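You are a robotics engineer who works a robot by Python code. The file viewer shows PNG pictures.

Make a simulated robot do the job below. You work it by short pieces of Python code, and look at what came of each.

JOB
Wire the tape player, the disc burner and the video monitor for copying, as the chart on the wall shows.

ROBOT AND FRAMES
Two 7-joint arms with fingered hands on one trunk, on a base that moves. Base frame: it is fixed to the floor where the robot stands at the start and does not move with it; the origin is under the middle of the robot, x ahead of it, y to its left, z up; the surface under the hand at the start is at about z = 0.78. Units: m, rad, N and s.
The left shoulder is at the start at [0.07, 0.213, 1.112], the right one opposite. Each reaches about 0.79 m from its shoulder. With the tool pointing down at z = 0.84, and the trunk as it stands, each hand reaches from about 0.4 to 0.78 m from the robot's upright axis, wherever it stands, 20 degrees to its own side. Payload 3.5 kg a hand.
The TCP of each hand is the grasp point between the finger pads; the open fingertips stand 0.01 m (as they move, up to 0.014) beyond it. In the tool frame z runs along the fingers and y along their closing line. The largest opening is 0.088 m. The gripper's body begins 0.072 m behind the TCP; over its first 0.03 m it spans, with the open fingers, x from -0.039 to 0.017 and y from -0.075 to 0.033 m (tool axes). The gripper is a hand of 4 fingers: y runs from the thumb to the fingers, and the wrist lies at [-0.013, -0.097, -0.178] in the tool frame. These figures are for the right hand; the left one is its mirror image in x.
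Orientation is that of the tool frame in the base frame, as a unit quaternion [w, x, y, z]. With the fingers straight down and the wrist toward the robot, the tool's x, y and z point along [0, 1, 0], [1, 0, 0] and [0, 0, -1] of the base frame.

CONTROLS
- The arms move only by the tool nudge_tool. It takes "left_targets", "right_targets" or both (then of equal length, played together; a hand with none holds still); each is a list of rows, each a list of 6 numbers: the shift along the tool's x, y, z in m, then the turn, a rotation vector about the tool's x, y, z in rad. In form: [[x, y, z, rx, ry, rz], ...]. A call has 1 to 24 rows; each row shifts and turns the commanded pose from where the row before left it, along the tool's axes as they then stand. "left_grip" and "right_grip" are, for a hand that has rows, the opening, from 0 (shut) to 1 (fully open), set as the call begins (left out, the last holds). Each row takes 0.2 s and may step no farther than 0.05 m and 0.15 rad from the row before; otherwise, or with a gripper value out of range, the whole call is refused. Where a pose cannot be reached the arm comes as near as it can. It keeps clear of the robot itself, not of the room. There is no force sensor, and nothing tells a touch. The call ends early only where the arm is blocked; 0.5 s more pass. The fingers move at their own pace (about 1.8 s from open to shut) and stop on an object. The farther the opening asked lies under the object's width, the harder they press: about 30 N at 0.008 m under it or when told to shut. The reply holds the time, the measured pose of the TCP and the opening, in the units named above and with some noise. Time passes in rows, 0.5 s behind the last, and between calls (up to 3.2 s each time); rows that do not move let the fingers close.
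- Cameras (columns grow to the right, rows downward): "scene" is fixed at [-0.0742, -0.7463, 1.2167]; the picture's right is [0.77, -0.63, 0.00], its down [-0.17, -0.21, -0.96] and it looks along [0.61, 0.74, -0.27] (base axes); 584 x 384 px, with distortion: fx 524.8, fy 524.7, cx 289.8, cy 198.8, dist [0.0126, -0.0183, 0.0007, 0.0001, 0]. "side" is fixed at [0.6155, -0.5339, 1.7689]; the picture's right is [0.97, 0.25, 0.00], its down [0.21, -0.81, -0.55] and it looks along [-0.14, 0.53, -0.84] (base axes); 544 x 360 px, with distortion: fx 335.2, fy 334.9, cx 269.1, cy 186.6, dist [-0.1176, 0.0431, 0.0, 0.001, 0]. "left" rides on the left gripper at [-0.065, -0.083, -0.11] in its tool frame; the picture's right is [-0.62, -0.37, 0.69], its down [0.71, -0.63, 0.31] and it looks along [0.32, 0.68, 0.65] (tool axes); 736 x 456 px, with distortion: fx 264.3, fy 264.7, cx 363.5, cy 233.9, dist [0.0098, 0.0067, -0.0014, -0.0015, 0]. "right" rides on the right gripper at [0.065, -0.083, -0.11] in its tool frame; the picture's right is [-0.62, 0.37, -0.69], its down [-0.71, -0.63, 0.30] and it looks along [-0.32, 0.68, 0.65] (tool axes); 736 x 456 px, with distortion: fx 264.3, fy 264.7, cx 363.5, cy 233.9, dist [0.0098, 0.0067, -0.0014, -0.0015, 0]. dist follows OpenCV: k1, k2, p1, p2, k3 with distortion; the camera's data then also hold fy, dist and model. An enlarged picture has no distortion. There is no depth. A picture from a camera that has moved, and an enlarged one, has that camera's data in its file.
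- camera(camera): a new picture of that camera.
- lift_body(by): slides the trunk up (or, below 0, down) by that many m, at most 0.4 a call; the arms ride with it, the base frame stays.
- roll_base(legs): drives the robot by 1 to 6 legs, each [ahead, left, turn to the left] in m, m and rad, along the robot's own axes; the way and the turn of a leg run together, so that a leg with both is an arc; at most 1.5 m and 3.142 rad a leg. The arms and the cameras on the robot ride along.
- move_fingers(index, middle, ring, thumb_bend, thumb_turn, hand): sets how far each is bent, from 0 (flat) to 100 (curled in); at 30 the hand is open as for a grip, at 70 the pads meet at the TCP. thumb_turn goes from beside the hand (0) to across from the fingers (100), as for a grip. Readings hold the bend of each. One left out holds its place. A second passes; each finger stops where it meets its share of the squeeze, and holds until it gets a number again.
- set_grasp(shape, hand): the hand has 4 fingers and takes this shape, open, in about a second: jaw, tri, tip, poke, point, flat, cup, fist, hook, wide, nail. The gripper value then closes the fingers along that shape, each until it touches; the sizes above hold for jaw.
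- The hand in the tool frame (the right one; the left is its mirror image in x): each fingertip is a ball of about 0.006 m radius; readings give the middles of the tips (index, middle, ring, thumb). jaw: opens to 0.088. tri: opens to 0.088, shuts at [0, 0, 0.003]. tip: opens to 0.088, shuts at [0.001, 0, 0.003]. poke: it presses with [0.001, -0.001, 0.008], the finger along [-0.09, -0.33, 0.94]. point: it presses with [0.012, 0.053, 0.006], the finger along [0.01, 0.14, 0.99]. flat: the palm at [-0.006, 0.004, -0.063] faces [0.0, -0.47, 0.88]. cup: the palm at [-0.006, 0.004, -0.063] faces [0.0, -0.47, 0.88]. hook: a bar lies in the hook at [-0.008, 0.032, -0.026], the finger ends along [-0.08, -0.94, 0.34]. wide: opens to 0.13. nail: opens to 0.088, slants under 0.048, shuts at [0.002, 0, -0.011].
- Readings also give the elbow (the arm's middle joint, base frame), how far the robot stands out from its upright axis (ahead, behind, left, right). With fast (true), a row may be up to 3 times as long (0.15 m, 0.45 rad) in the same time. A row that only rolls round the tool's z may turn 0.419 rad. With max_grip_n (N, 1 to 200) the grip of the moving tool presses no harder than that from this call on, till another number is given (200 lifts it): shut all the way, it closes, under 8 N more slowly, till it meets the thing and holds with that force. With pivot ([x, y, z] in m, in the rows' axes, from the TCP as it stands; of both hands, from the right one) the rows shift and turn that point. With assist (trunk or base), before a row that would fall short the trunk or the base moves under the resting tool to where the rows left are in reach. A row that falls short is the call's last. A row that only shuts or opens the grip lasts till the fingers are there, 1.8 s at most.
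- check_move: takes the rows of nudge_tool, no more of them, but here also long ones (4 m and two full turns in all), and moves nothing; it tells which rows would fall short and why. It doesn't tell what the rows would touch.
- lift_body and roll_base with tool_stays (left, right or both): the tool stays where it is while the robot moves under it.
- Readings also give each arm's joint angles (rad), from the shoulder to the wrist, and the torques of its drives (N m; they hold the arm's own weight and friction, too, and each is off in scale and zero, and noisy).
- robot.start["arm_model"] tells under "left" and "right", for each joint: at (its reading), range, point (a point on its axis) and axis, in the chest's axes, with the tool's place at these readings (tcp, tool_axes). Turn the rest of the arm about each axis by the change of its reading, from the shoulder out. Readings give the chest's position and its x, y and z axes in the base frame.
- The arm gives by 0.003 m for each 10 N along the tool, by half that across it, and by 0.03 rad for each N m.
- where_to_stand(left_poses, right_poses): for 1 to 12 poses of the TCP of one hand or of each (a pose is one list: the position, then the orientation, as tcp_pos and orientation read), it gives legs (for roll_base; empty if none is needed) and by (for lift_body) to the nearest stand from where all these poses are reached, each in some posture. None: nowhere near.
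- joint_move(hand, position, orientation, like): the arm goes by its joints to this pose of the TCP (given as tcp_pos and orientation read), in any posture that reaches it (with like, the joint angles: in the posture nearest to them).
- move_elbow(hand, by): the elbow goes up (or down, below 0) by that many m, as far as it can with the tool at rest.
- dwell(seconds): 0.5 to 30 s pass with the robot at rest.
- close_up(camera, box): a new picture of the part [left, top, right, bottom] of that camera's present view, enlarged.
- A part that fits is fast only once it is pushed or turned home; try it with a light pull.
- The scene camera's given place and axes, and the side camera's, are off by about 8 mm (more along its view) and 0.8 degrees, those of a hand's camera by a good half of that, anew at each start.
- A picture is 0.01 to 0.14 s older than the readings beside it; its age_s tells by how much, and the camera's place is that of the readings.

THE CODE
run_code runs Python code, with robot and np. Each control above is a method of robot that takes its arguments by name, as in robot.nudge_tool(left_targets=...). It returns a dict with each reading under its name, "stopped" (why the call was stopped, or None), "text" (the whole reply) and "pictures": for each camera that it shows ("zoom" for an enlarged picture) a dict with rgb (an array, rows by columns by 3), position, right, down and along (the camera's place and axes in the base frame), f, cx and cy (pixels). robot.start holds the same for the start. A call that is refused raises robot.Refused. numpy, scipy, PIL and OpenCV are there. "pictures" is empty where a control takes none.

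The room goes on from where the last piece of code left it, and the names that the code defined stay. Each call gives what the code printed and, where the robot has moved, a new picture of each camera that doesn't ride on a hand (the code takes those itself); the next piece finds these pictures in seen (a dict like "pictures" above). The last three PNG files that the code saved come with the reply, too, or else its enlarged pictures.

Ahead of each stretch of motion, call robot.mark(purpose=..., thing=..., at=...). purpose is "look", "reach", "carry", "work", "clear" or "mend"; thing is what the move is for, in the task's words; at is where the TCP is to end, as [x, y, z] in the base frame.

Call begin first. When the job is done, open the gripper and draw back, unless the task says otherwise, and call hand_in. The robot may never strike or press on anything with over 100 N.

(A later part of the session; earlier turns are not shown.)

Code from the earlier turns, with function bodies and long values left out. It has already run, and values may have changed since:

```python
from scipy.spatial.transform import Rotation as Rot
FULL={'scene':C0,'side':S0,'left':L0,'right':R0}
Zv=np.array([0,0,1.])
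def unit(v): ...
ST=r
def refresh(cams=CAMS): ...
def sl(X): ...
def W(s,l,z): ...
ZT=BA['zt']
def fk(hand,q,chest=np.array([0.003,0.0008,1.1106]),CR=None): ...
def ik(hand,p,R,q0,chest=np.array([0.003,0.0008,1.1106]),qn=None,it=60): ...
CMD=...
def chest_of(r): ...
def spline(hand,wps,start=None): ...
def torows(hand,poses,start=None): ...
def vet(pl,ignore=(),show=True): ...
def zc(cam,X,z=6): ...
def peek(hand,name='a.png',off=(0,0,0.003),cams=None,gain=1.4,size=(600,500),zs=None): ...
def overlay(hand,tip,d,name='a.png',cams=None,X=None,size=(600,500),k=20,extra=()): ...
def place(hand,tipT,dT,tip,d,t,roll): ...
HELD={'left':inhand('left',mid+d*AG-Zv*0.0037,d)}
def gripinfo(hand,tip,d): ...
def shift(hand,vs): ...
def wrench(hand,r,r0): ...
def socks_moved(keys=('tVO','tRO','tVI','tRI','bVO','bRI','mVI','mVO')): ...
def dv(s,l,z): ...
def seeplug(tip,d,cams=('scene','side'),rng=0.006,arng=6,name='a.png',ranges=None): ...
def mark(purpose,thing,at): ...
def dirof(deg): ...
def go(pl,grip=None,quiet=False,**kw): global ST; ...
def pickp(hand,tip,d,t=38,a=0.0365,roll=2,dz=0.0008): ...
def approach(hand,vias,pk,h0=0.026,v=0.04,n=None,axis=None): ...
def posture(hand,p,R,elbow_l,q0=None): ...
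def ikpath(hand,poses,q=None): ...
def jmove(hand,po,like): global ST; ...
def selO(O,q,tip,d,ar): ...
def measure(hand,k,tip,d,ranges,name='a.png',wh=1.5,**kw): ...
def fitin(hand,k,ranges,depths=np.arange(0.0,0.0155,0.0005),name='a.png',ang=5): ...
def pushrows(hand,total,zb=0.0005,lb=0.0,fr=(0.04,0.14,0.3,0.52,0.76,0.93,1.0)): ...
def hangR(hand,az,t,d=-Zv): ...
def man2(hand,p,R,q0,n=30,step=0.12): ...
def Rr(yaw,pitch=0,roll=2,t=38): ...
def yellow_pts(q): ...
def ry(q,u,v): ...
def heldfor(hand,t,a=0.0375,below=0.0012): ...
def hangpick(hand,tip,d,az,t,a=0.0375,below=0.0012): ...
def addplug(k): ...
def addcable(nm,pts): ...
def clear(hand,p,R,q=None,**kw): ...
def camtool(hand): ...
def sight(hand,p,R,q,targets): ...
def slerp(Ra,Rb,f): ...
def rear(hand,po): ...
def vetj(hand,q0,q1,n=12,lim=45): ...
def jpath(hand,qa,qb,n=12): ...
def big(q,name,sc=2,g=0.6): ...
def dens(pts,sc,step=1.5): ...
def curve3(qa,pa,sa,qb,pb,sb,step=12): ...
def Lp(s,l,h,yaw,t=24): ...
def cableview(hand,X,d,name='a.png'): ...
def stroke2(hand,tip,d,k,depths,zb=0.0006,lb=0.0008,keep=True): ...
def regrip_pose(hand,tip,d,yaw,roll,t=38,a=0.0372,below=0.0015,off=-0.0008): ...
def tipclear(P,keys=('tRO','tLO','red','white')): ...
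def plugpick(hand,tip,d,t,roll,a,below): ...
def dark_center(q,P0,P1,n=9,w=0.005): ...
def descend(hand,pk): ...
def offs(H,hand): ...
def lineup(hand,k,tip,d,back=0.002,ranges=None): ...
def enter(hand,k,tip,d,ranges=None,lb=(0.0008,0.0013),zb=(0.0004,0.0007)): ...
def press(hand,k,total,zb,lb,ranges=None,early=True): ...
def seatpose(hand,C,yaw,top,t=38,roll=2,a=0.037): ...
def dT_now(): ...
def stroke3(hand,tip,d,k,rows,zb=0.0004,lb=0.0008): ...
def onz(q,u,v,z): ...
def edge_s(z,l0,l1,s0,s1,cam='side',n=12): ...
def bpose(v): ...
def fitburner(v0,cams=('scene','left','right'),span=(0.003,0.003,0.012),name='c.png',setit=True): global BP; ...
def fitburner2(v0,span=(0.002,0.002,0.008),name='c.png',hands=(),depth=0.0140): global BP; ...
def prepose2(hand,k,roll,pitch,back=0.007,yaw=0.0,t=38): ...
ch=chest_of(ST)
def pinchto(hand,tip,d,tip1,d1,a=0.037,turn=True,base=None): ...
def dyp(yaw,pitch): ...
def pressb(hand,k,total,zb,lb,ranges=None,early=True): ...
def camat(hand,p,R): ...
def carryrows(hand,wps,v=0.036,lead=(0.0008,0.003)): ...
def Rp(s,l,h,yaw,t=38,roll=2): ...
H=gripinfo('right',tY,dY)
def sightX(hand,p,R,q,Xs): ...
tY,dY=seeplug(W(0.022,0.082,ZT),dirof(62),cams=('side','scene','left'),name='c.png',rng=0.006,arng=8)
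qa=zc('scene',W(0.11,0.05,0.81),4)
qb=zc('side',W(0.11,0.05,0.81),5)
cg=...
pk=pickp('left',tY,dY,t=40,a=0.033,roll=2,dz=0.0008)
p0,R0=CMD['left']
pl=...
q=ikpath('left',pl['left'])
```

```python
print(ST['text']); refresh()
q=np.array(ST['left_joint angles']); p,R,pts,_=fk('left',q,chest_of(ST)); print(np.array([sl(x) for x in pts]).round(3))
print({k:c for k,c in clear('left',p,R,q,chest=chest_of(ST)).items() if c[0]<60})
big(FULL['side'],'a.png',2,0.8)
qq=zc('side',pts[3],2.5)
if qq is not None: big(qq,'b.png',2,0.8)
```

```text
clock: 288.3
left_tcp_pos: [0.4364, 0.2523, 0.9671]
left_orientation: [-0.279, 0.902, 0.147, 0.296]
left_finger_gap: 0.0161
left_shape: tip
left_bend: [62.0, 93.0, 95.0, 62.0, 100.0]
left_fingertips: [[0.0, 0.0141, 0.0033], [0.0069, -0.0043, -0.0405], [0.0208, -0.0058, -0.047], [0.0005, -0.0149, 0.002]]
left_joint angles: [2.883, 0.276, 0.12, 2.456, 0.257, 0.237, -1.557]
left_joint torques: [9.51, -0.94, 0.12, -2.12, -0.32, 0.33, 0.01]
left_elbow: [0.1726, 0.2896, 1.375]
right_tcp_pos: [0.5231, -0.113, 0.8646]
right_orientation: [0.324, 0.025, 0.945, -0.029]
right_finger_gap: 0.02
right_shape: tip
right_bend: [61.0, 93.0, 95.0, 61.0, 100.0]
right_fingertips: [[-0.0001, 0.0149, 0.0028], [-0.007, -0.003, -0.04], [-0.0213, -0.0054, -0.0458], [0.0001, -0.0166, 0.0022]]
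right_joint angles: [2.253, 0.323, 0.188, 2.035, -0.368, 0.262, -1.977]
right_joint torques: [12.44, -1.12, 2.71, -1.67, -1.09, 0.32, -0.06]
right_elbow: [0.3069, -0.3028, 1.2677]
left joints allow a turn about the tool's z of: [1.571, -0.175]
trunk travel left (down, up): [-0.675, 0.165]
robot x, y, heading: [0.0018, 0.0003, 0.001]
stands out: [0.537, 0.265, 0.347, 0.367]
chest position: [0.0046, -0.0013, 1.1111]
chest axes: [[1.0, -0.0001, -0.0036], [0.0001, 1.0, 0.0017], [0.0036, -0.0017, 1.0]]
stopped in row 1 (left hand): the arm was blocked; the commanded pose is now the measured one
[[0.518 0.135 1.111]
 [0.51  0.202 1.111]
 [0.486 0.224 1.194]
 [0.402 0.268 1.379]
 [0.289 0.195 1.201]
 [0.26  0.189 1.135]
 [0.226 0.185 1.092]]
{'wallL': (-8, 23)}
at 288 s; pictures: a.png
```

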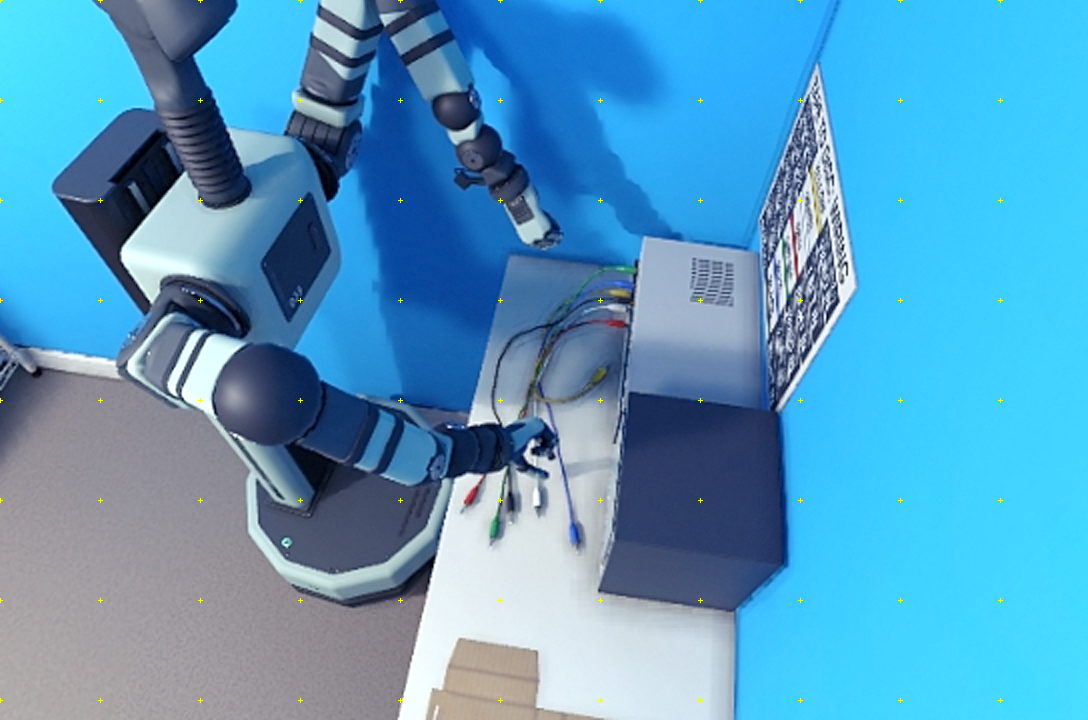

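```python
ch=chest_of(ST); q0=np.array(ST['left_joint angles'])
CMD['left']=[np.array(ST['left_tcp_pos']),Rot.from_quat(np.roll(ST['left_orientation'],-1)).as_matrix()]
def vetj2(hand,q0,q1,n=16,lim=45):
    vetj(hand,q0,q1,n,lim); print(' elbow l',[round(float(sl(fk(hand,q0+(q1-q0)*w,ch)[2][3])[1]),3) for w in np.linspace(0,1,9)])
for dd,el in ((dv(0.012,0.003,0.06),0.12),(dv(0.02,0.003,0.075),0.12),(dv(0.02,0.003,0.075),0.16)):
    over=(pk[0]+dd,pk[1]); q1=posture('left',*over,el,q0=np.array([1.97,-0.2,0.45,1.66,0.9,0.4,-0.3])); vetj2('left',q0,q1)
    qp=ikpath('left',[(pk[0]+dd*w,pk[1]) for w in (0.7,0.4,0.15,0)],q1); print(' at pick',qp.round(2),sl(fk('left',qp,ch)[2][3]))
    HELD['left']=(np.array([0.0245,-0.0005,0.0243]),unit(np.array([0.766,0.0,0.643])))
    po=prepose2('left','bVI',3,5,0.008,-1); sp=spline('left',[(pk[0]+dv(0.008,0,0.03),slerp(pk[1],po[1],0.15)),(po[0]+dv(0.02,0,-0.004),slerp(pk[1],po[1],0.9)),po],start=pk)[0]
    qq=qp
    for f in np.linspace(0.1,1,10): qq=ik('left',*sp(f),qq,ch)[0]
    print(' at socket',qq.round(2),sl(fk('left',qq,ch)[2][3]),{k:c for k,c in clear('left',*po,qq,chest=ch).items() if c[0]<45})
```

```text
q1 [ 2.03 -0.11  0.7   1.74  1.11  0.42 -0.35] {'tape': (20, 3, 0.94), 'burner': (19, 9, 0.81), 'wallL': (-8, 23, 0.0), 'bRO': (2, 0, 0.62), 'black': (2, 0, 0.62), 'bLO': (26, 0, 0.5), 'blue': (22, 1, 0.62)}
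[[0.145 0.202 0.968 0.11  0.217 0.967 3.015]
 [0.121 0.203 0.961 0.087 0.221 0.961 4.565]
 [0.098 0.196 0.952 0.067 0.217 0.953 6.238]
 [0.078 0.182 0.941 0.049 0.206 0.943 7.589]
 [0.062 0.162 0.927 0.035 0.189 0.929 8.253]
 [0.051 0.138 0.91  0.026 0.166 0.912 7.968]
 [0.045 0.11  0.891 0.023 0.141 0.892 6.587]
 [0.045 0.081 0.87  0.025 0.114 0.87  4.091]
 [0.05  0.052 0.849 0.033 0.086 0.846 0.576]]
 elbow l [0.268, 0.249, 0.23, 0.211, 0.192, 0.174, 0.156, 0.138, 0.121]
 at pick [ 1.86 -0.16  0.62  1.58  1.04  0.48 -0.39] [0.2358 0.1073 1.1702]
 at socket [ 2.27  0.36  0.25  1.98 -0.31  0.3  -2.01] [0.2701 0.2723 1.2702] {'tape': (36, 0), 'burner': (34, 1), 'wallL': (-12, 23)}
q1 [ 2.09 -0.12  0.71  1.79  1.11  0.39 -0.32] {'tape': (31, 3, 1.0), 'burner': (27, 9, 0.81), 'wallL': (-8, 23, 0.0), 'bRO': (12, 0, 0.62), 'black': (7, 1, 0.75), 'bLO': (32, 0, 0.56), 'blue': (30, 0, 0.5)}
[[ 0.145  0.202  0.968  0.113  0.216  0.967  2.43 ]
 [ 0.123  0.203  0.962  0.093  0.22   0.962  3.815]
 [ 0.103  0.196  0.954  0.074  0.216  0.955  5.383]
 [ 0.085  0.182  0.944  0.058  0.204  0.946  6.693]
 [ 0.07   0.163  0.932  0.046  0.187  0.934  7.372]
 [ 0.059  0.139  0.918  0.037  0.165  0.919  7.148]
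 [ 0.054  0.111  0.901  0.034  0.14   0.902  5.855]
 [ 0.053  0.082  0.883  0.036  0.112  0.882  3.446]
 [ 0.058  0.052  0.864  0.043  0.083  0.861 -0.011]]
 elbow l [0.268, 0.249, 0.229, 0.21, 0.191, 0.173, 0.154, 0.137, 0.119]
 at pick [ 1.87 -0.18  0.6   1.58  1.02  0.47 -0.37] [0.2379 0.1029 1.1727]
 at socket [ 2.28  0.33  0.22  1.98 -0.33  0.3  -2.  ] [0.2702 0.2654 1.2732] {'tape': (36, 0), 'burner': (34, 1), 'wallL': (-5, 23)}
q1 [ 1.92  0.05  0.97  1.75  1.36  0.55 -0.44] {'tape': (31, 3, 1.0), 'burner': (26, 9, 0.81), 'wallL': (-8, 23, 0.0), 'bRO': (16, 0, 0.56), 'black': (12, 1, 0.69), 'bLO': (38, 0, 0.44), 'blue': (34, 0, 0.44)}
[[ 0.145  0.202  0.968  0.113  0.216  0.967  2.43 ]
 [ 0.12   0.198  0.96   0.089  0.215  0.96   4.493]
 [ 0.097  0.186  0.951  0.068  0.205  0.952  6.509]
 [ 0.078  0.168  0.94   0.051  0.189  0.942  7.99 ]
 [ 0.064  0.145  0.927  0.038  0.168  0.93   8.571]
 [ 0.054  0.12   0.913  0.031  0.146  0.915  8.034]
 [ 0.051  0.095  0.897  0.03   0.123  0.898  6.322]
 [ 0.052  0.072  0.881  0.034  0.101  0.88   3.552]
 [ 0.058  0.052  0.864  0.043  0.083  0.861 -0.011]]
 elbow l [0.268, 0.253, 0.239, 0.225, 0.211, 0.198, 0.185, 0.173, 0.161]
 at pick [ 1.73 -0.01  0.86  1.54  1.2   0.64 -0.54] [0.2208 0.1461 1.1408]
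 at socket [ 2.15  0.6   0.55  1.99 -0.01  0.28 -2.17] [0.2713 0.3319 1.2292] {'tape': (36, 0), 'burner': (34, 1), 'wallL': (-72, 23)}
at 288 s; pictures: none, as the robot has not moved
```

```python
for dd,el in ((dv(0.04,-0.003,0.085),0.13),(dv(0.05,-0.003,0.08),0.13)):
    over=(pk[0]+dd,pk[1]); q1=posture('left',*over,el,q0=np.array([1.97,-0.2,0.45,1.66,0.9,0.4,-0.3])); vetj2('left',q0,q1)
    qp=ikpath('left',[(pk[0]+dd*w,pk[1]) for w in (0.7,0.4,0.15,0)],q1); print(' at pick',qp.round(2),sl(fk('left',qp,ch)[2][3]))
for f,dd in ((0.15,dv(0.012,0,0.04)),(0.35,dv(0.02,0,0.06))):
    mid=(pk[0]+dd,slerp(pk[1],po[1],f)); qm=ikpath('left',[(pk[0]+dd*w,slerp(pk[1],po[1],f*w)) for w in (0.3,0.6,1)],qp); print('mid elbow',sl(fk('left',qm,ch)[2][3]))
    q2=posture('left',*po,0.16,q0=np.array([2.3,-0.1,-0.2,2.0,-0.8,0.3,-1.8])); vetj2('left',qm,q2)
```

```text
q1 [ 2.07 -0.08  0.83  1.85  1.26  0.42 -0.28] {'burner': (43, 9, 0.75), 'wallL': (-8, 23, 0.0), 'bRO': (24, 0, 0.62), 'black': (15, 0, 0.62), 'bLO': (42, 0, 0.5), 'blue': (35, 0, 0.5)}
[[ 0.145  0.202  0.968  0.113  0.216  0.967  2.43 ]
 [ 0.125  0.201  0.961  0.095  0.218  0.961  3.842]
 [ 0.107  0.193  0.953  0.079  0.213  0.954  5.505]
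 [ 0.092  0.178  0.943  0.065  0.2    0.945  6.916]
 [ 0.079  0.157  0.932  0.055  0.181  0.934  7.661]
 [ 0.072  0.132  0.919  0.049  0.158  0.921  7.44 ]
 [ 0.069  0.104  0.904  0.049  0.132  0.905  6.085]
 [ 0.071  0.075  0.889  0.053  0.104  0.889  3.566]
 [ 0.078  0.046  0.874  0.063  0.077  0.871 -0.011]]
 elbow l [0.268, 0.25, 0.231, 0.213, 0.196, 0.178, 0.161, 0.145, 0.129]
 at pick [ 1.83 -0.12  0.68  1.57  1.08  0.52 -0.43] [0.231  0.118  1.1635]
q1 [ 2.04 -0.08  0.86  1.88  1.31  0.44 -0.24] {'wallL': (-8, 23, 0.0), 'bRO': (28, 0, 0.62), 'black': (11, 0, 0.62), 'bLO': (44, 0, 0.5), 'blue': (32, 0, 0.5)}
[[ 0.145  0.202  0.968  0.113  0.216  0.967  2.43 ]
 [ 0.127  0.202  0.96   0.097  0.219  0.96   3.773]
 [ 0.11   0.193  0.95   0.082  0.213  0.951  5.441]
 [ 0.095  0.178  0.94   0.069  0.201  0.942  6.894]
 [ 0.084  0.157  0.928  0.06   0.182  0.93   7.686]
 [ 0.078  0.132  0.914  0.056  0.159  0.916  7.498]
 [ 0.076  0.104  0.899  0.056  0.132  0.9    6.15 ]
 [ 0.08   0.075  0.884  0.062  0.105  0.883  3.611]
 [ 0.088  0.046  0.869  0.073  0.077  0.866 -0.011]]
 elbow l [0.268, 0.25, 0.231, 0.213, 0.195, 0.178, 0.161, 0.144, 0.128]
 at pick [ 1.82 -0.1   0.7   1.56  1.1   0.54 -0.45] [0.2292 0.1222 1.1606]
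mid elbow [0.2347 0.1467 1.2052]
q1 [ 2.3  -0.07 -0.15  1.96 -0.76  0.39 -1.78] {'tape': (19, 9, 0.25), 'burner': (27, 9, 0.0), 'table': (18, 0, 0.31), 'black': (40, 18, 0.56)}
[[ 0.05   0.049  0.829  0.03   0.077  0.827  0.765]
 [ 0.048  0.048  0.817  0.026  0.074  0.814 -0.246]
 [ 0.047  0.049  0.81   0.021  0.071  0.806 -1.343]
 [ 0.045  0.049  0.808  0.017  0.069  0.804 -2.301]
 [ 0.044  0.05   0.812  0.014  0.066  0.808 -2.841]
 [ 0.042  0.051  0.823  0.01   0.063  0.818 -2.658]
 [ 0.041  0.052  0.84   0.007  0.06   0.836 -1.449]
 [ 0.039  0.052  0.864  0.005  0.056  0.861  1.043]
 [ 0.038  0.052  0.895  0.004  0.053  0.895  5.   ]]
 elbow l [0.147, 0.148, 0.149, 0.15, 0.152, 0.154, 0.156, 0.158, 0.16]
mid elbow [0.2421 0.1793 1.2354]
q1 [ 2.3  -0.07 -0.15  1.96 -0.76  0.39 -1.78] {'tape': (31, 9, 0.56), 'burner': (34, 1, 1.0), 'table': (38, 0, 0.31)}
[[ 0.058  0.049  0.849  0.032  0.072  0.847  1.836]
 [ 0.058  0.049  0.837  0.031  0.07   0.834  0.516]
 [ 0.057  0.05   0.83   0.029  0.069  0.826 -0.64 ]
 [ 0.056  0.051  0.827  0.025  0.067  0.823 -1.467]
 [ 0.053  0.052  0.83   0.021  0.065  0.826 -1.789]
 [ 0.049  0.052  0.838  0.016  0.063  0.834 -1.435]
 [ 0.045  0.053  0.851  0.011  0.06   0.848 -0.254]
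 [ 0.041  0.053  0.87   0.007  0.056  0.869  1.869]
 [ 0.038  0.052  0.895  0.004  0.053  0.895  5.   ]]
 elbow l [0.179, 0.176, 0.174, 0.171, 0.169, 0.166, 0.164, 0.162, 0.16]
at 288 s; pictures: none, as the robot has not moved
```

```python
dd=dv(0.04,-0.003,0.09); over=(pk[0]+dd,pk[1]); q1=posture('left',*over,0.125,q0=np.array([1.97,-0.2,0.45,1.66,0.9,0.4,-0.3])); vetj2('left',q0,q1)
mark('reach','yellow cable plug',pk[0]); jmove('left',over,q1); refresh()
tY,dY=seeplug(tY,dY,cams=('side','scene','left'),name='c.png',rng=0.003,arng=4)
pk=pickp('left',tY,dY,t=40,a=0.033,roll=2,dz=0.0008)
pl={'left':approach('left',[],pk,h0=0.022,v=0.035)}; vet(pl); print(robot.check_move(left_targets=torows('left',pl['left']))['text'])
socks_moved(('tVI','tRI','bVI','mVI','mVO'))
```

```text
q1 [ 2.1  -0.09  0.82  1.86  1.24  0.39 -0.27] {'burner': (44, 9, 0.81), 'wallL': (-8, 23, 0.0), 'bRO': (27, 0, 0.62), 'black': (17, 0, 0.62), 'bLO': (44, 0, 0.5), 'blue': (37, 0, 0.5)}
[[ 0.145  0.202  0.968  0.113  0.216  0.967  2.43 ]
 [ 0.126  0.201  0.962  0.096  0.218  0.961  3.781]
 [ 0.108  0.193  0.954  0.08   0.213  0.955  5.393]
 [ 0.093  0.178  0.945  0.066  0.2    0.947  6.777]
 [ 0.081  0.157  0.935  0.056  0.182  0.937  7.521]
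 [ 0.073  0.133  0.922  0.05   0.159  0.924  7.325]
 [ 0.069  0.105  0.908  0.05   0.133  0.909  6.011]
 [ 0.071  0.075  0.894  0.054  0.105  0.893  3.537]
 [ 0.078  0.046  0.879  0.063  0.077  0.876 -0.011]]
 elbow l [0.268, 0.249, 0.231, 0.213, 0.195, 0.177, 0.16, 0.143, 0.126]
left slz [0.0767 0.0451 0.879 ] dev mm [-1.2 -0.5 -0. ] rot [0.003 0.001 0.001] gap 0.0161 idx [0.     0.0141 0.0033] th [ 0.0005 -0.0149  0.002 ] 
   q [2.129, -0.122, 0.785, 1.871, 1.199, 0.37, -0.25] elbow [0.263 0.12  1.246] tq [14.49, 2.54, 1.29, -0.92, 0.51, 0.47, -0.04]
clock 290.9 chest [0.003, -0.0009, 1.1106] stopped None
plug tip [0.0224 0.0797 0.7868] yaw 63.2 moved [0.  0.1 0. ] score 3.64
left 7 rows; ikerr 0.0001 q [ 1.86 -0.16  0.62  1.57  1.04  0.48 -0.4 ] {'tape': (8, 9, 3), 'burner': (13, 9, 2), 'table': (1, 0, 6), 'green': (31, 20, 6)} | ['every row is in reach']
every row is in reach
left fingertips at the last pose, as now bent (base frame): [[0.572, 0.107, 0.786], [0.548, 0.092, 0.824], [0.549, 0.099, 0.839], [0.544, 0.117, 0.788]]
sockets seen off (l,z) mm {'tVI': [-0.1, 0.0], 'bVI': [-0.1, -0.0], 'mVI': [0.1, 0.0], 'mVO': [-0.0, -0.0]}
at 291 s; pictures: scene, side, c.png
```

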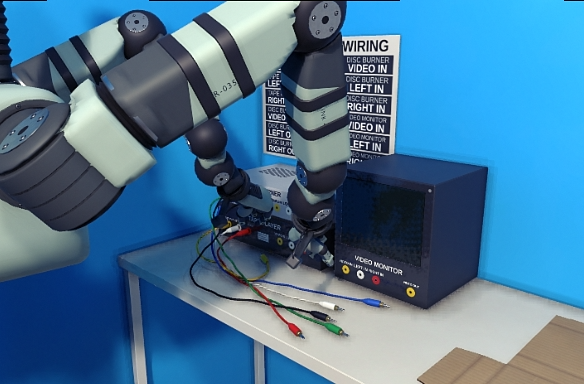

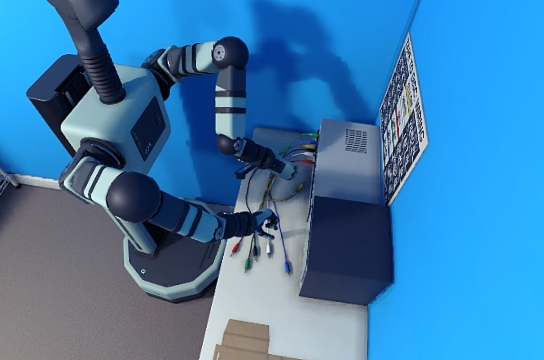

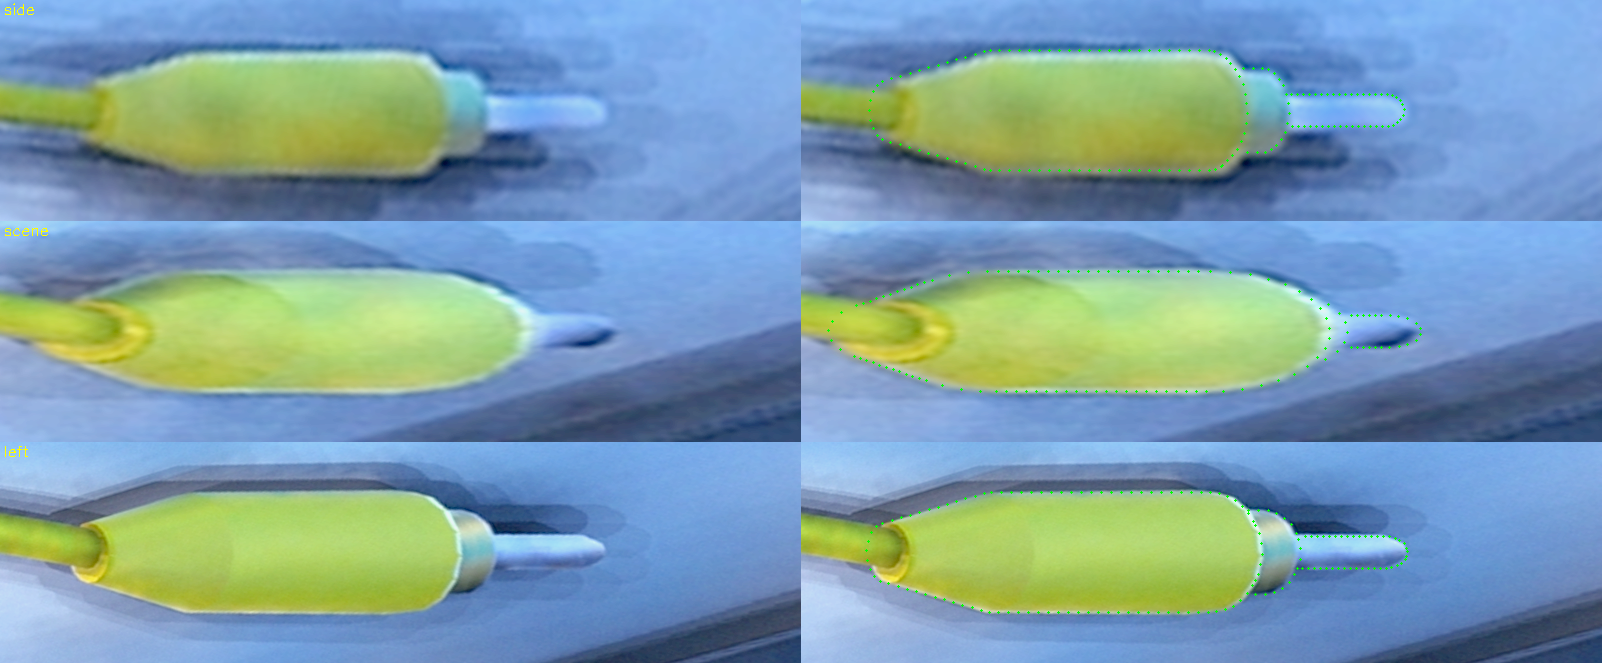

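```python
go(pl,grip={'left':0.21}); refresh()
overlay('left',tY,dY,'a.png'); H=gripinfo('left',tY,dY); print(offs(H,'left'))
```

```text
left slz [0.0381 0.0502 0.789 ] dev mm [ 0.2  1.6 -0. ] rot [ 0.003 -0.001 -0.   ] gap 0.0184 idx [-0.0005  0.0147  0.0023] th [ 0.0007 -0.0163  0.0025] 
   q [1.862, -0.159, 0.628, 1.59, 1.051, 0.492, -0.379] elbow [0.238 0.11  1.17 ] tq [14.27, 1.39, 0.95, -1.1, 0.2, 0.31, 0.0]
clock 292.6 chest [0.003, -0.001, 1.1107] stopped None
in hand [24.076   0.6583 24.4329] [0.764  0.0001 0.6452]
   index a 33.1 up 1.1 lat -14.0 r 14.1
   thumb a 32.0 up 1.7 lat 17.0 r 17.0
3.133006617792233
at 293 s; pictures: scene, side, a.png
```

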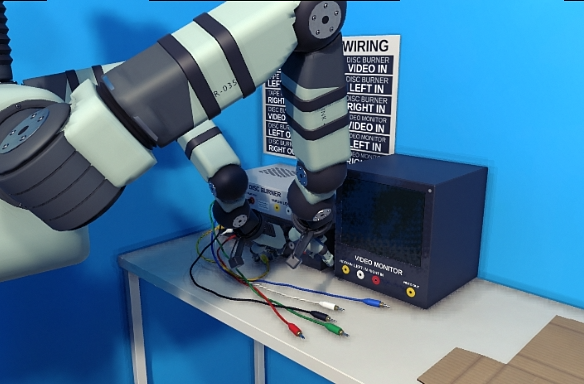

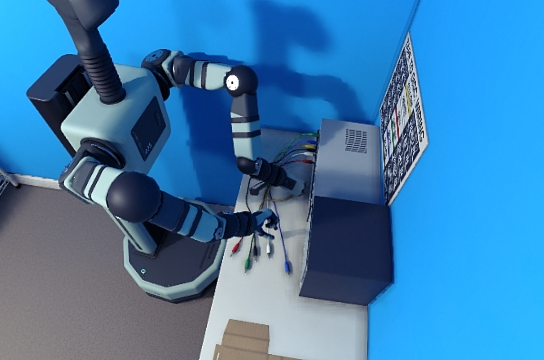

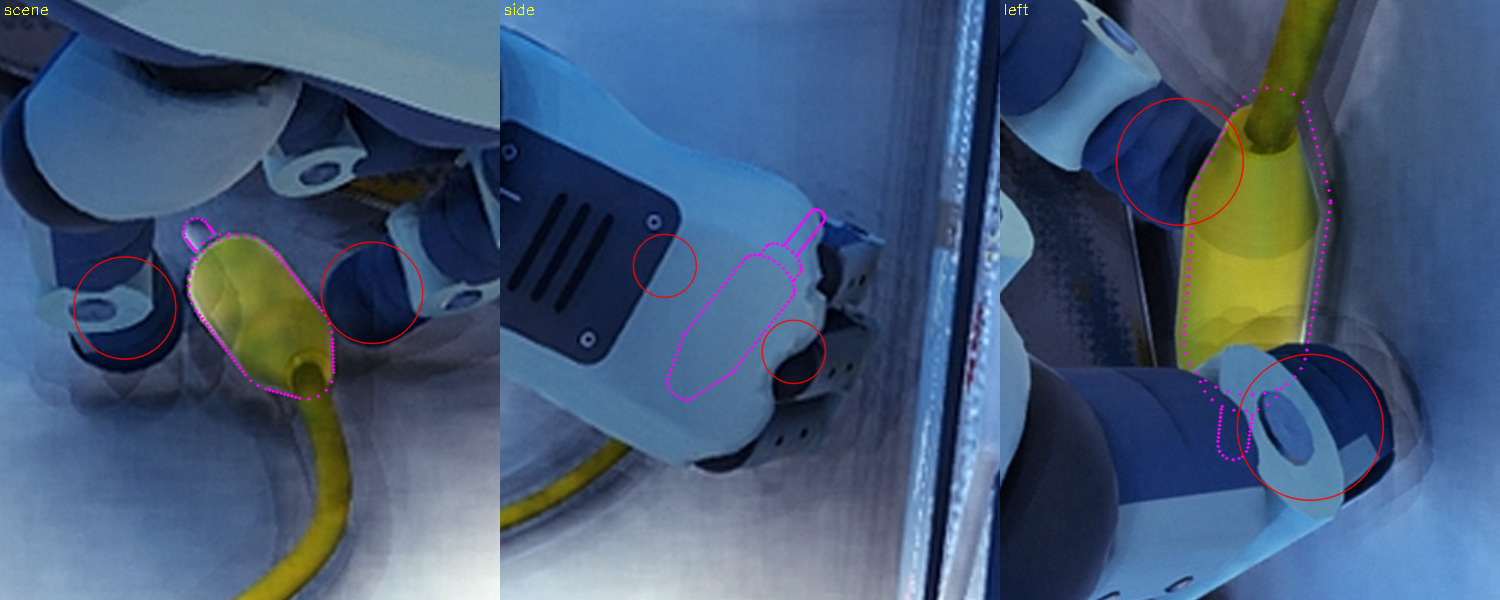

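```python
r_free=ST; yv=CMD['left'][1][:,1]
go(shift('left',[yv*0.0007-Zv*0.0004,yv*0.001-Zv*0.0008]),grip={'left':0.0},max_grip_n=6); print(wrench('left',ST,r_free)); refresh()
t_,d_=measure('left',None,tY,dY,{'left':[(0.034,0.0505),(0,0.004)],'scene':[(0,0.024),(0.04,0.0515)]},'b.png',iters=(0.002,0.0015,0.001,0.0006)); H=gripinfo('left',t_,d_); print(offs(H,'left'),sl(t_),np.degrees(np.arcsin(d_[2])))
peek('left','a.png')
```

```text
left slz [0.0369 0.0492 0.7903] dev mm [-0.1  1.   2.1] rot [ 0.004 -0.004  0.002] gap 0.0074 idx [-0.0004  0.0105  0.0046] th [-0.0002 -0.0102  0.002 ] 
   q [1.861, -0.161, 0.627, 1.58, 1.049, 0.492, -0.382] elbow [0.235 0.11  1.17 ] tq [12.91, 0.83, 1.38, 0.24, -0.02, -0.37, 0.05]
clock 294.1 chest [0.0028, -0.001, 1.1107] stopped None
[-3.8  0.   0.7]
state fix left ['bRI', 'tRI'] [ 0.8  0.1 -0.7 -1.7  0.7  0. ] res [ 0.5  0.5 -0.4 -0.6]
fit [('left', 116, 140, 0.09), ('scene', 192, 234, 0.18)] sd [0.07 0.08 0.08 0.04 0.05]
in hand [24.4275  1.0156 25.4065] [0.758  0.0149 0.6521]
   index a 32.2 up -0.4 lat -10.0 r 10.0
   thumb a 34.1 up 1.7 lat 10.7 r 10.8
3.329665347734406 [0.0201 0.0795 0.7867] -0.40142012491309037
at 294 s; pictures: scene, side, b.png, a.png
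```

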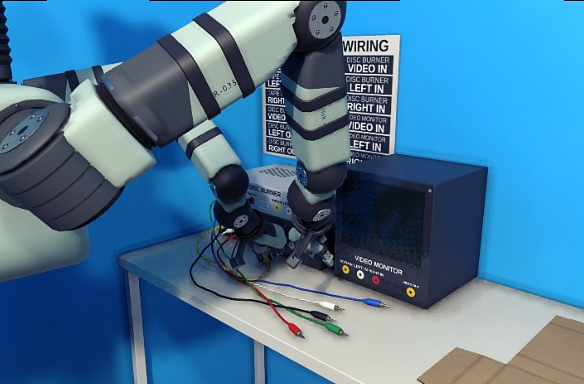

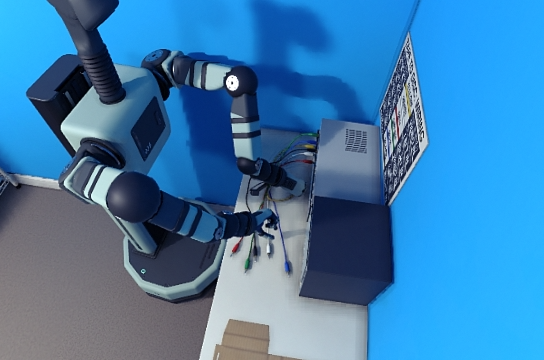

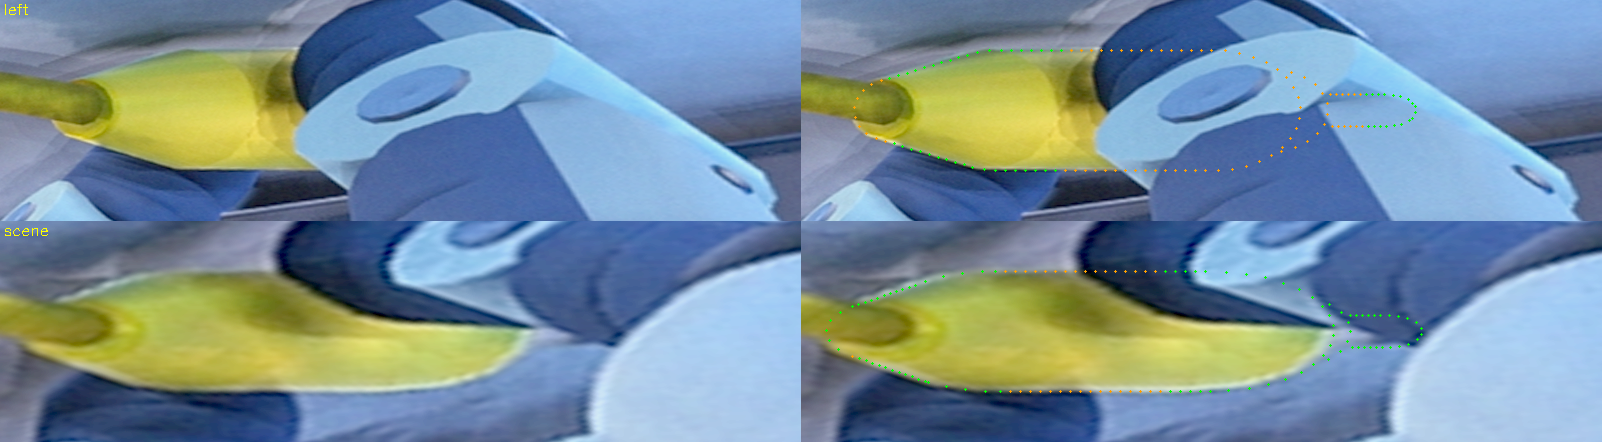

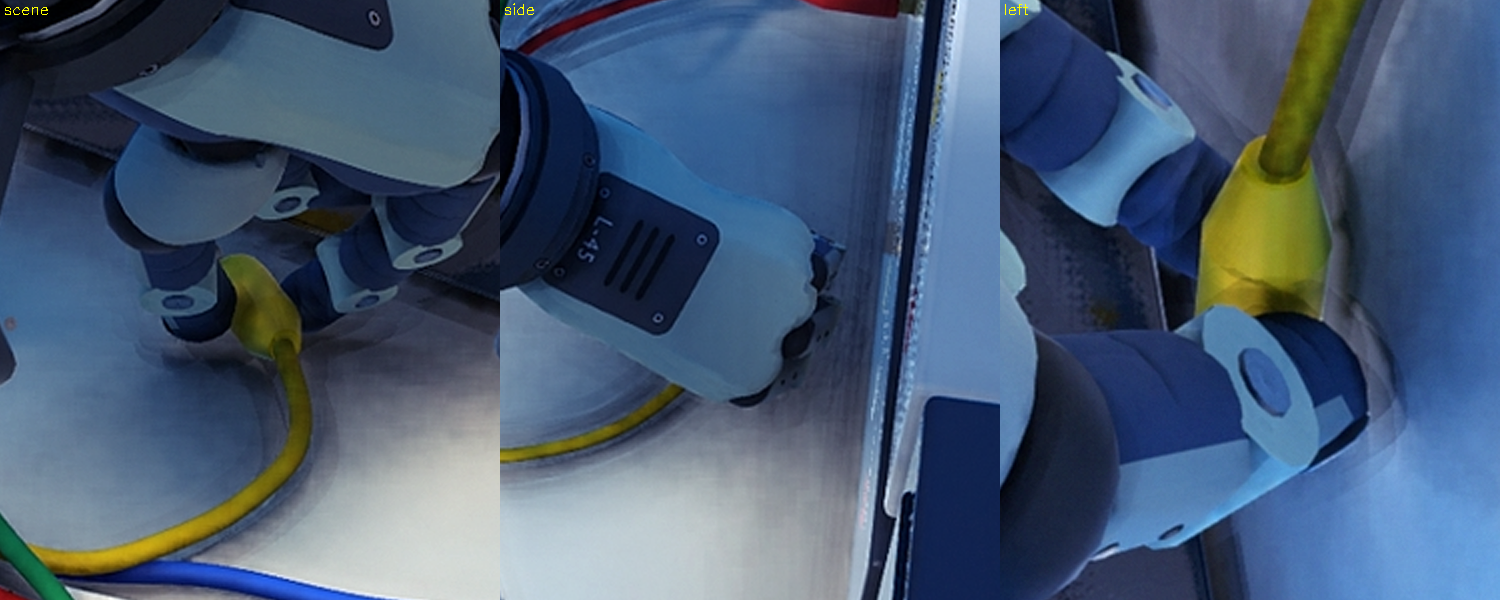

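```python
HELD['left']=(np.array([0.025,0.0,0.0255]),unit(np.array([0.76,0.0,0.65])))
po=prepose2('left','bVI',3,5,0.007,-1); p0,R0=CMD['left']
mid=(p0+dv(0.02,0,0.062),slerp(R0,po[1],0.35))
pl=carryrows('left',[(p0+dv(0.007,0,0.025),slerp(R0,po[1],0.1)),mid],v=0.032,lead=(0.0018,0.004)); vet(pl)
mark('carry','yellow cable plug to disc burner VIDEO IN',po[0])
go(pl,grip={'left':0.0},max_grip_n=13); refresh()
p,R=camtool('left'); t_,d_=p+R@HELD['left'][0],R@HELD['left'][1]
t_,d_=measure('left',None,t_,d_,{'scene':[(0,0.02),(0.04,0.0515)],'side':[(0,0.018)],'left':[(0.035,0.0505)]},'b.png',iters=(0.003,0.002,0.0015,0.001,0.0006,0.0005)); H=gripinfo('left',t_,d_); print(offs(H,'left'),np.degrees(np.arcsin(d_[2])))
peek('left','a.png')
qm=np.array(ST['left_joint angles']); q2=posture('left',*po,0.16,q0=np.array([2.3,-0.1,-0.2,2.0,-0.8,0.3,-1.8])); vetj2('left',qm,q2)
```

```text
left 9 rows; ikerr 0.0001 q [ 2.12  0.01  0.59  1.97  0.71  0.68 -0.75] {'tape': (7, 9, 0), 'burner': (20, 13, 0), 'table': (2, 0, 0), 'green': (32, 20, 0)} | ['every row is in reach']
left slz [0.0569 0.0489 0.8509] dev mm [-0.2  0.7  0.7] rot [-0.002  0.003 -0.001] gap 0.0059 idx [-0.001   0.0095  0.0032] th [-0.0008 -0.0093  0.0029] 
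   q [2.128, 0.024, 0.6, 1.986, 0.731, 0.691, -0.749] elbow [0.253 0.167 1.248] tq [14.7, 1.58, 1.46, -0.52, 0.04, 0.56, 0.0]
clock 296.4 chest [0.0032, -0.0006, 1.1105] stopped None
state fix left ['tLI', 'tRI', 'mVI'] [ 0.1 -0.4  0.8 -0.3 -0.8 -0.7] res [-0.1 -0.  -0.   0.1 -0.  -0.1]
fit [('scene', 172, 188, 0.08), ('side', 127, 162, 0.3), ('left', 88, 88, 0.08)] sd [0.03 0.05 0.05 0.03 0.04]
in hand [22.8863 -2.9743 25.7956] [ 0.7589 -0.0919  0.6447]
   index a 33.8 up 1.8 lat -9.4 r 9.6
   thumb a 32.2 up 2.1 lat 9.3 r 9.6
4.819236018542384 1.7880823987430756
q1 [ 2.3  -0.07 -0.15  1.96 -0.76  0.4  -1.78] {'tape': (31, 0, 0.88), 'burner': (34, 1, 1.0), 'table': (43, 0, 0.31), 'black': (44, 7, 0.5)}
[[ 0.06   0.049  0.853  0.033  0.072  0.85   1.57 ]
 [ 0.059  0.051  0.841  0.031  0.072  0.838  0.276]
 [ 0.058  0.053  0.834  0.028  0.072  0.831 -0.87 ]
 [ 0.056  0.054  0.832  0.024  0.07   0.828 -1.691]
 [ 0.053  0.054  0.835  0.02   0.068  0.83  -2.002]
 [ 0.049  0.054  0.842  0.015  0.065  0.838 -1.622]
 [ 0.045  0.054  0.855  0.01   0.061  0.851 -0.397]
 [ 0.042  0.054  0.872  0.006  0.057  0.87   1.79 ]
 [ 0.039  0.053  0.895  0.003  0.053  0.895  5.   ]]
 elbow l [0.164, 0.163, 0.163, 0.162, 0.161, 0.161, 0.16, 0.16, 0.16]
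at 297 s; pictures: scene, side, b.png, a.png
```

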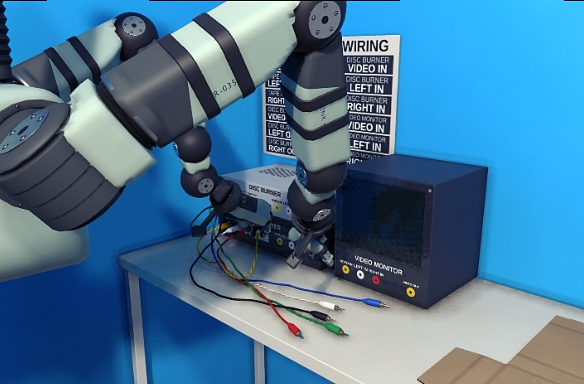

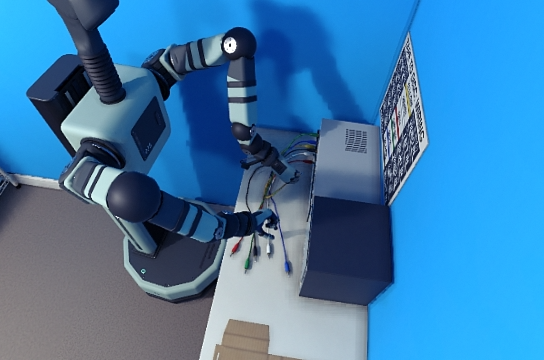

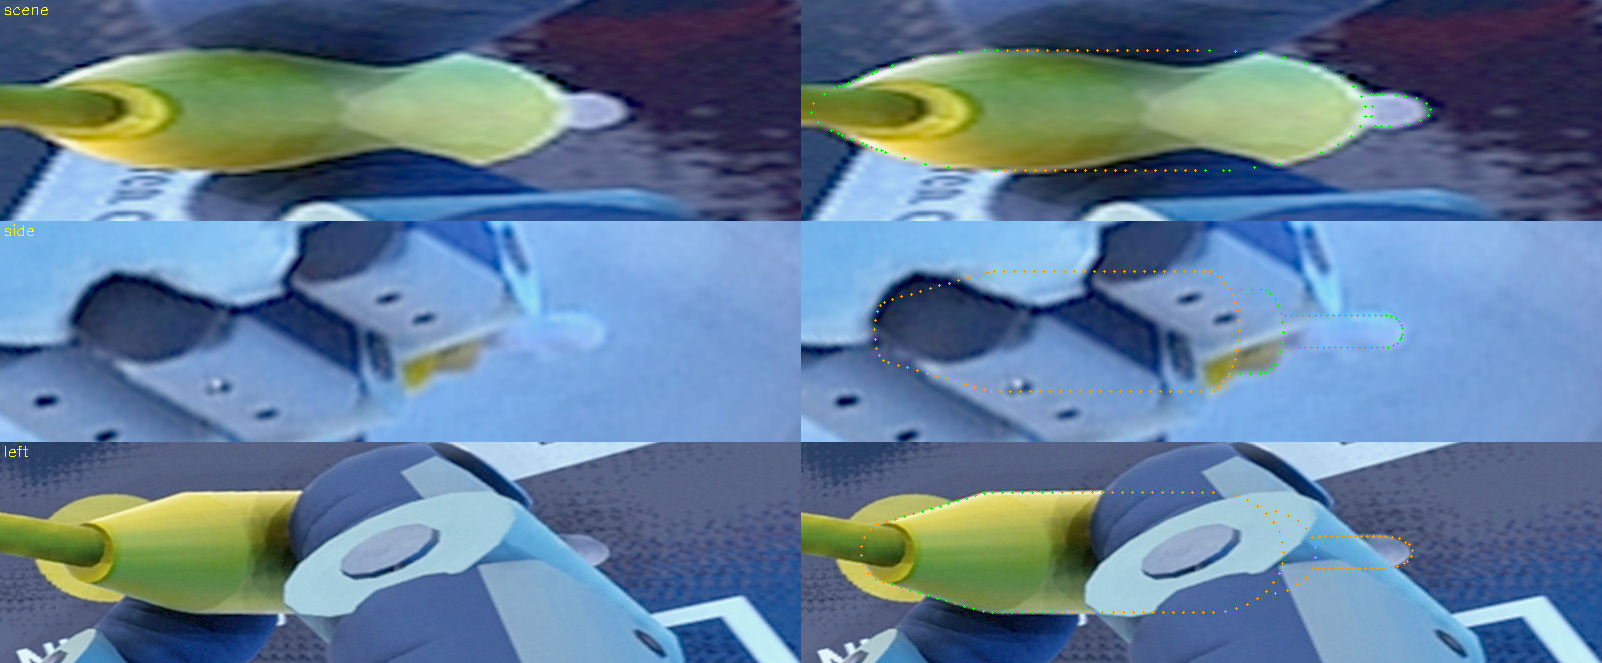

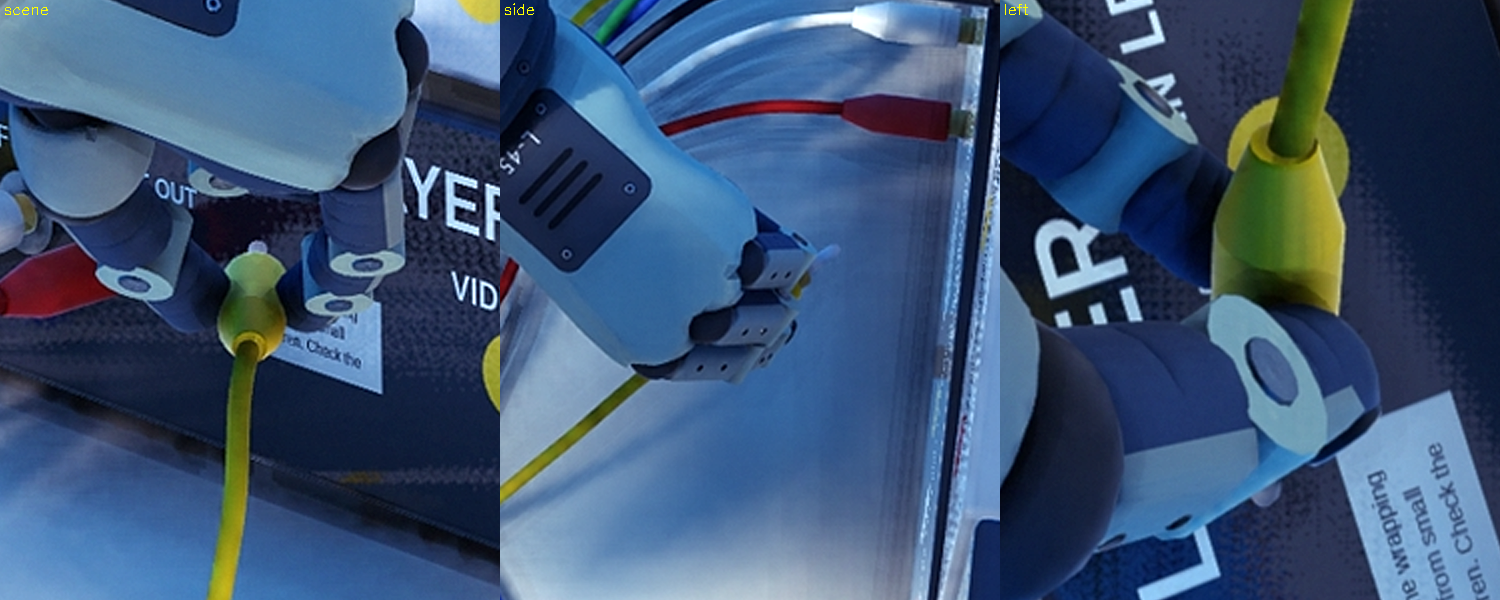

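```python
refresh()
t_,d_=measure('left',None,t_,d_,{'scene':[(0,0.02),(0.04,0.0515)],'left':[(0.035,0.0505),(0,0.004)]},'b.png',iters=(0.001,0.0006,0.0005)); H=gripinfo('left',t_,d_); print(offs(H,'left'),np.degrees(np.arcsin(d_[2])))
HELD['left']=(H[0],H[1])
lo=place('left',*HELD['left'],W(0.02,0.053,ZT+0.055),dyp(1,3),38,3)
q2=posture('left',*lo,0.14,q0=np.array([2.3,-0.1,-0.2,2.0,-0.8,0.3,-1.8])); vetj2('left',qm,q2)
po=prepose2('left','bVI',3,5,0.007,0); q3=ikpath('left',[po],q2); print(q3.round(2),sl(fk('left',q3,ch)[2][3]))
```

```text
state fix left ['tLI', 'tRI', 'mVI'] [ 0.1 -0.4  0.8 -0.3 -0.8 -0.7] res [-0.1 -0.1 -0.   0.1 -0.  -0.1]
fit [('scene', 170, 183, 0.09), ('left', 125, 134, 0.07)] sd [0.05 0.04 0.04 0.03 0.03]
in hand [22.6085 -2.9921 25.6516] [ 0.7571 -0.0911  0.6469]
   index a 33.5 up 1.7 lat -9.5 r 9.6
   thumb a 31.9 up 2.1 lat 9.3 r 9.5
4.795636533882615 1.627434050193514
q1 [ 2.12 -0.15 -0.26  1.9  -0.91  0.46 -1.84] {'tape': (38, 9, 0.06), 'burner': (41, 9, 0.0), 'table': (9, 0, 0.5), 'black': (20, 18, 0.69), 'blue': (37, 7, 0.5), 'green': (22, 8, 0.56)}
[[ 0.06   0.049  0.853  0.036  0.074  0.849  1.729]
 [ 0.062  0.051  0.831  0.037  0.073  0.826  0.167]
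 [ 0.064  0.052  0.815  0.037  0.072  0.809 -1.283]
 [ 0.065  0.053  0.804  0.036  0.071  0.798 -2.417]
 [ 0.064  0.054  0.799  0.034  0.069  0.793 -3.029]
 [ 0.062  0.054  0.8    0.03   0.066  0.794 -2.927]
 [ 0.059  0.054  0.807  0.027  0.062  0.801 -1.952]
 [ 0.057  0.053  0.82   0.023  0.058  0.815  0.007]
 [ 0.054  0.052  0.839  0.02   0.053  0.836  3.   ]]
 elbow l [0.164, 0.16, 0.157, 0.154, 0.15, 0.147, 0.144, 0.141, 0.138]
[ 2.27 -0.16 -0.28  1.91 -0.92  0.36 -1.78] [0.2737 0.1375 1.2777]
at 297 s; pictures: b.png
```

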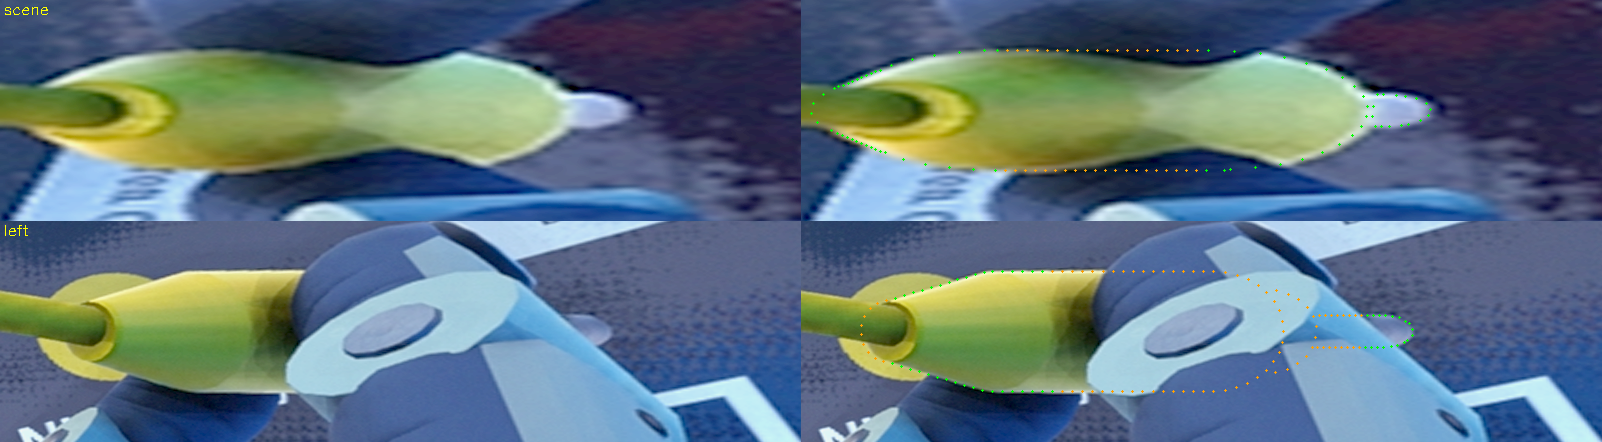

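```python
lo=place('left',*HELD['left'],W(0.016,0.053,ZT+0.064),dyp(2,4),38,3)
q2=posture('left',*lo,0.15,q0=np.array([2.3,-0.1,-0.2,2.0,-0.8,0.3,-1.8])); vetj2('left',qm,q2)
jmove('left',lo,q2); refresh()
p,R=camtool('left'); t_,d_=p+R@HELD['left'][0],R@HELD['left'][1]
RGP2={'scene':[(0,0.018),(0.018,0.022,1),(0.042,0.0512)],'side':[(0,0.022)],'left':[(0.036,0.0505),(0,0.005,-1)]}
t_,d_=measure('left','bVI',t_,d_,RGP2,'b.png',iters=(0.004,0.003,0.002,0.0015,0.001,0.0006,0.0005)); H=gripinfo('left',t_,d_); print(offs(H,'left'),np.degrees(np.arcsin(d_[2])))
peek('left','a.png')
```

```text
q1 [ 2.16 -0.09 -0.19  1.92 -0.83  0.45 -1.85] {'tape': (38, 9, 0.06), 'burner': (41, 9, 0.0), 'table': (18, 0, 0.5), 'black': (27, 18, 0.69), 'blue': (42, 6, 0.44), 'green': (31, 8, 0.5)}
[[ 0.06   0.049  0.853  0.036  0.074  0.849  1.729]
 [ 0.062  0.051  0.834  0.036  0.073  0.829  0.358]
 [ 0.063  0.052  0.82   0.036  0.072  0.815 -0.922]
 [ 0.063  0.052  0.811  0.034  0.07   0.805 -1.911]
 [ 0.061  0.053  0.808  0.031  0.068  0.802 -2.401]
 [ 0.059  0.053  0.81   0.028  0.065  0.804 -2.197]
 [ 0.056  0.053  0.817  0.024  0.061  0.811 -1.132]
 [ 0.053  0.052  0.829  0.02   0.057  0.825  0.913]
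 [ 0.05   0.052  0.847  0.016  0.053  0.845  4.   ]]
 elbow l [0.164, 0.162, 0.161, 0.159, 0.157, 0.156, 0.155, 0.153, 0.152]
left slz [0.0496 0.051  0.8461] dev mm [-0.6 -0.6 -1.1] rot [-0.    -0.001 -0.003] gap 0.0053 idx [-0.0021  0.0043  0.0019] th [-0.0014 -0.0048  0.0008] 
   q [2.159, -0.077, -0.176, 1.934, -0.824, 0.459, -1.874] elbow [0.255 0.159 1.252] tq [14.75, -0.3, -1.57, -1.1, -0.96, 0.36, 0.03]
clock 299.8 chest [0.004, -0.0006, 1.1128] stopped None
state fix left ['bVI', 'tVI', 'mVI', 'mLI', 'mRI'] [-0.3 -0.3  0.7 -0.5  0.2 -1.3] res [ 0.3  1.  -0.8 -0.7 -0.1 -0.3  0.1 -0.1  0.3  0.1]
fit [('scene', 107, 202, 0.12), ('side', 21, 234, 0.24), ('left', 52, 110, 0.18)] sd [0.07 0.08 0.04 0.08 0.04]
tip vs bVI (s,l,z) mm [ 17.81   3.86 -50.71] yaw/pitch deg [ 9.8 -0.1]
in hand [24.0397 -7.2305 28.082 ] [ 0.6863 -0.2211  0.6929]
   index a 38.6 up -0.1 lat -3.1 r 3.1
   thumb a 36.9 up 1.1 lat 5.9 r 6.0
2.6176554785305313 -0.14124192905475816
at 301 s; pictures: scene, side, b.png, a.png
```

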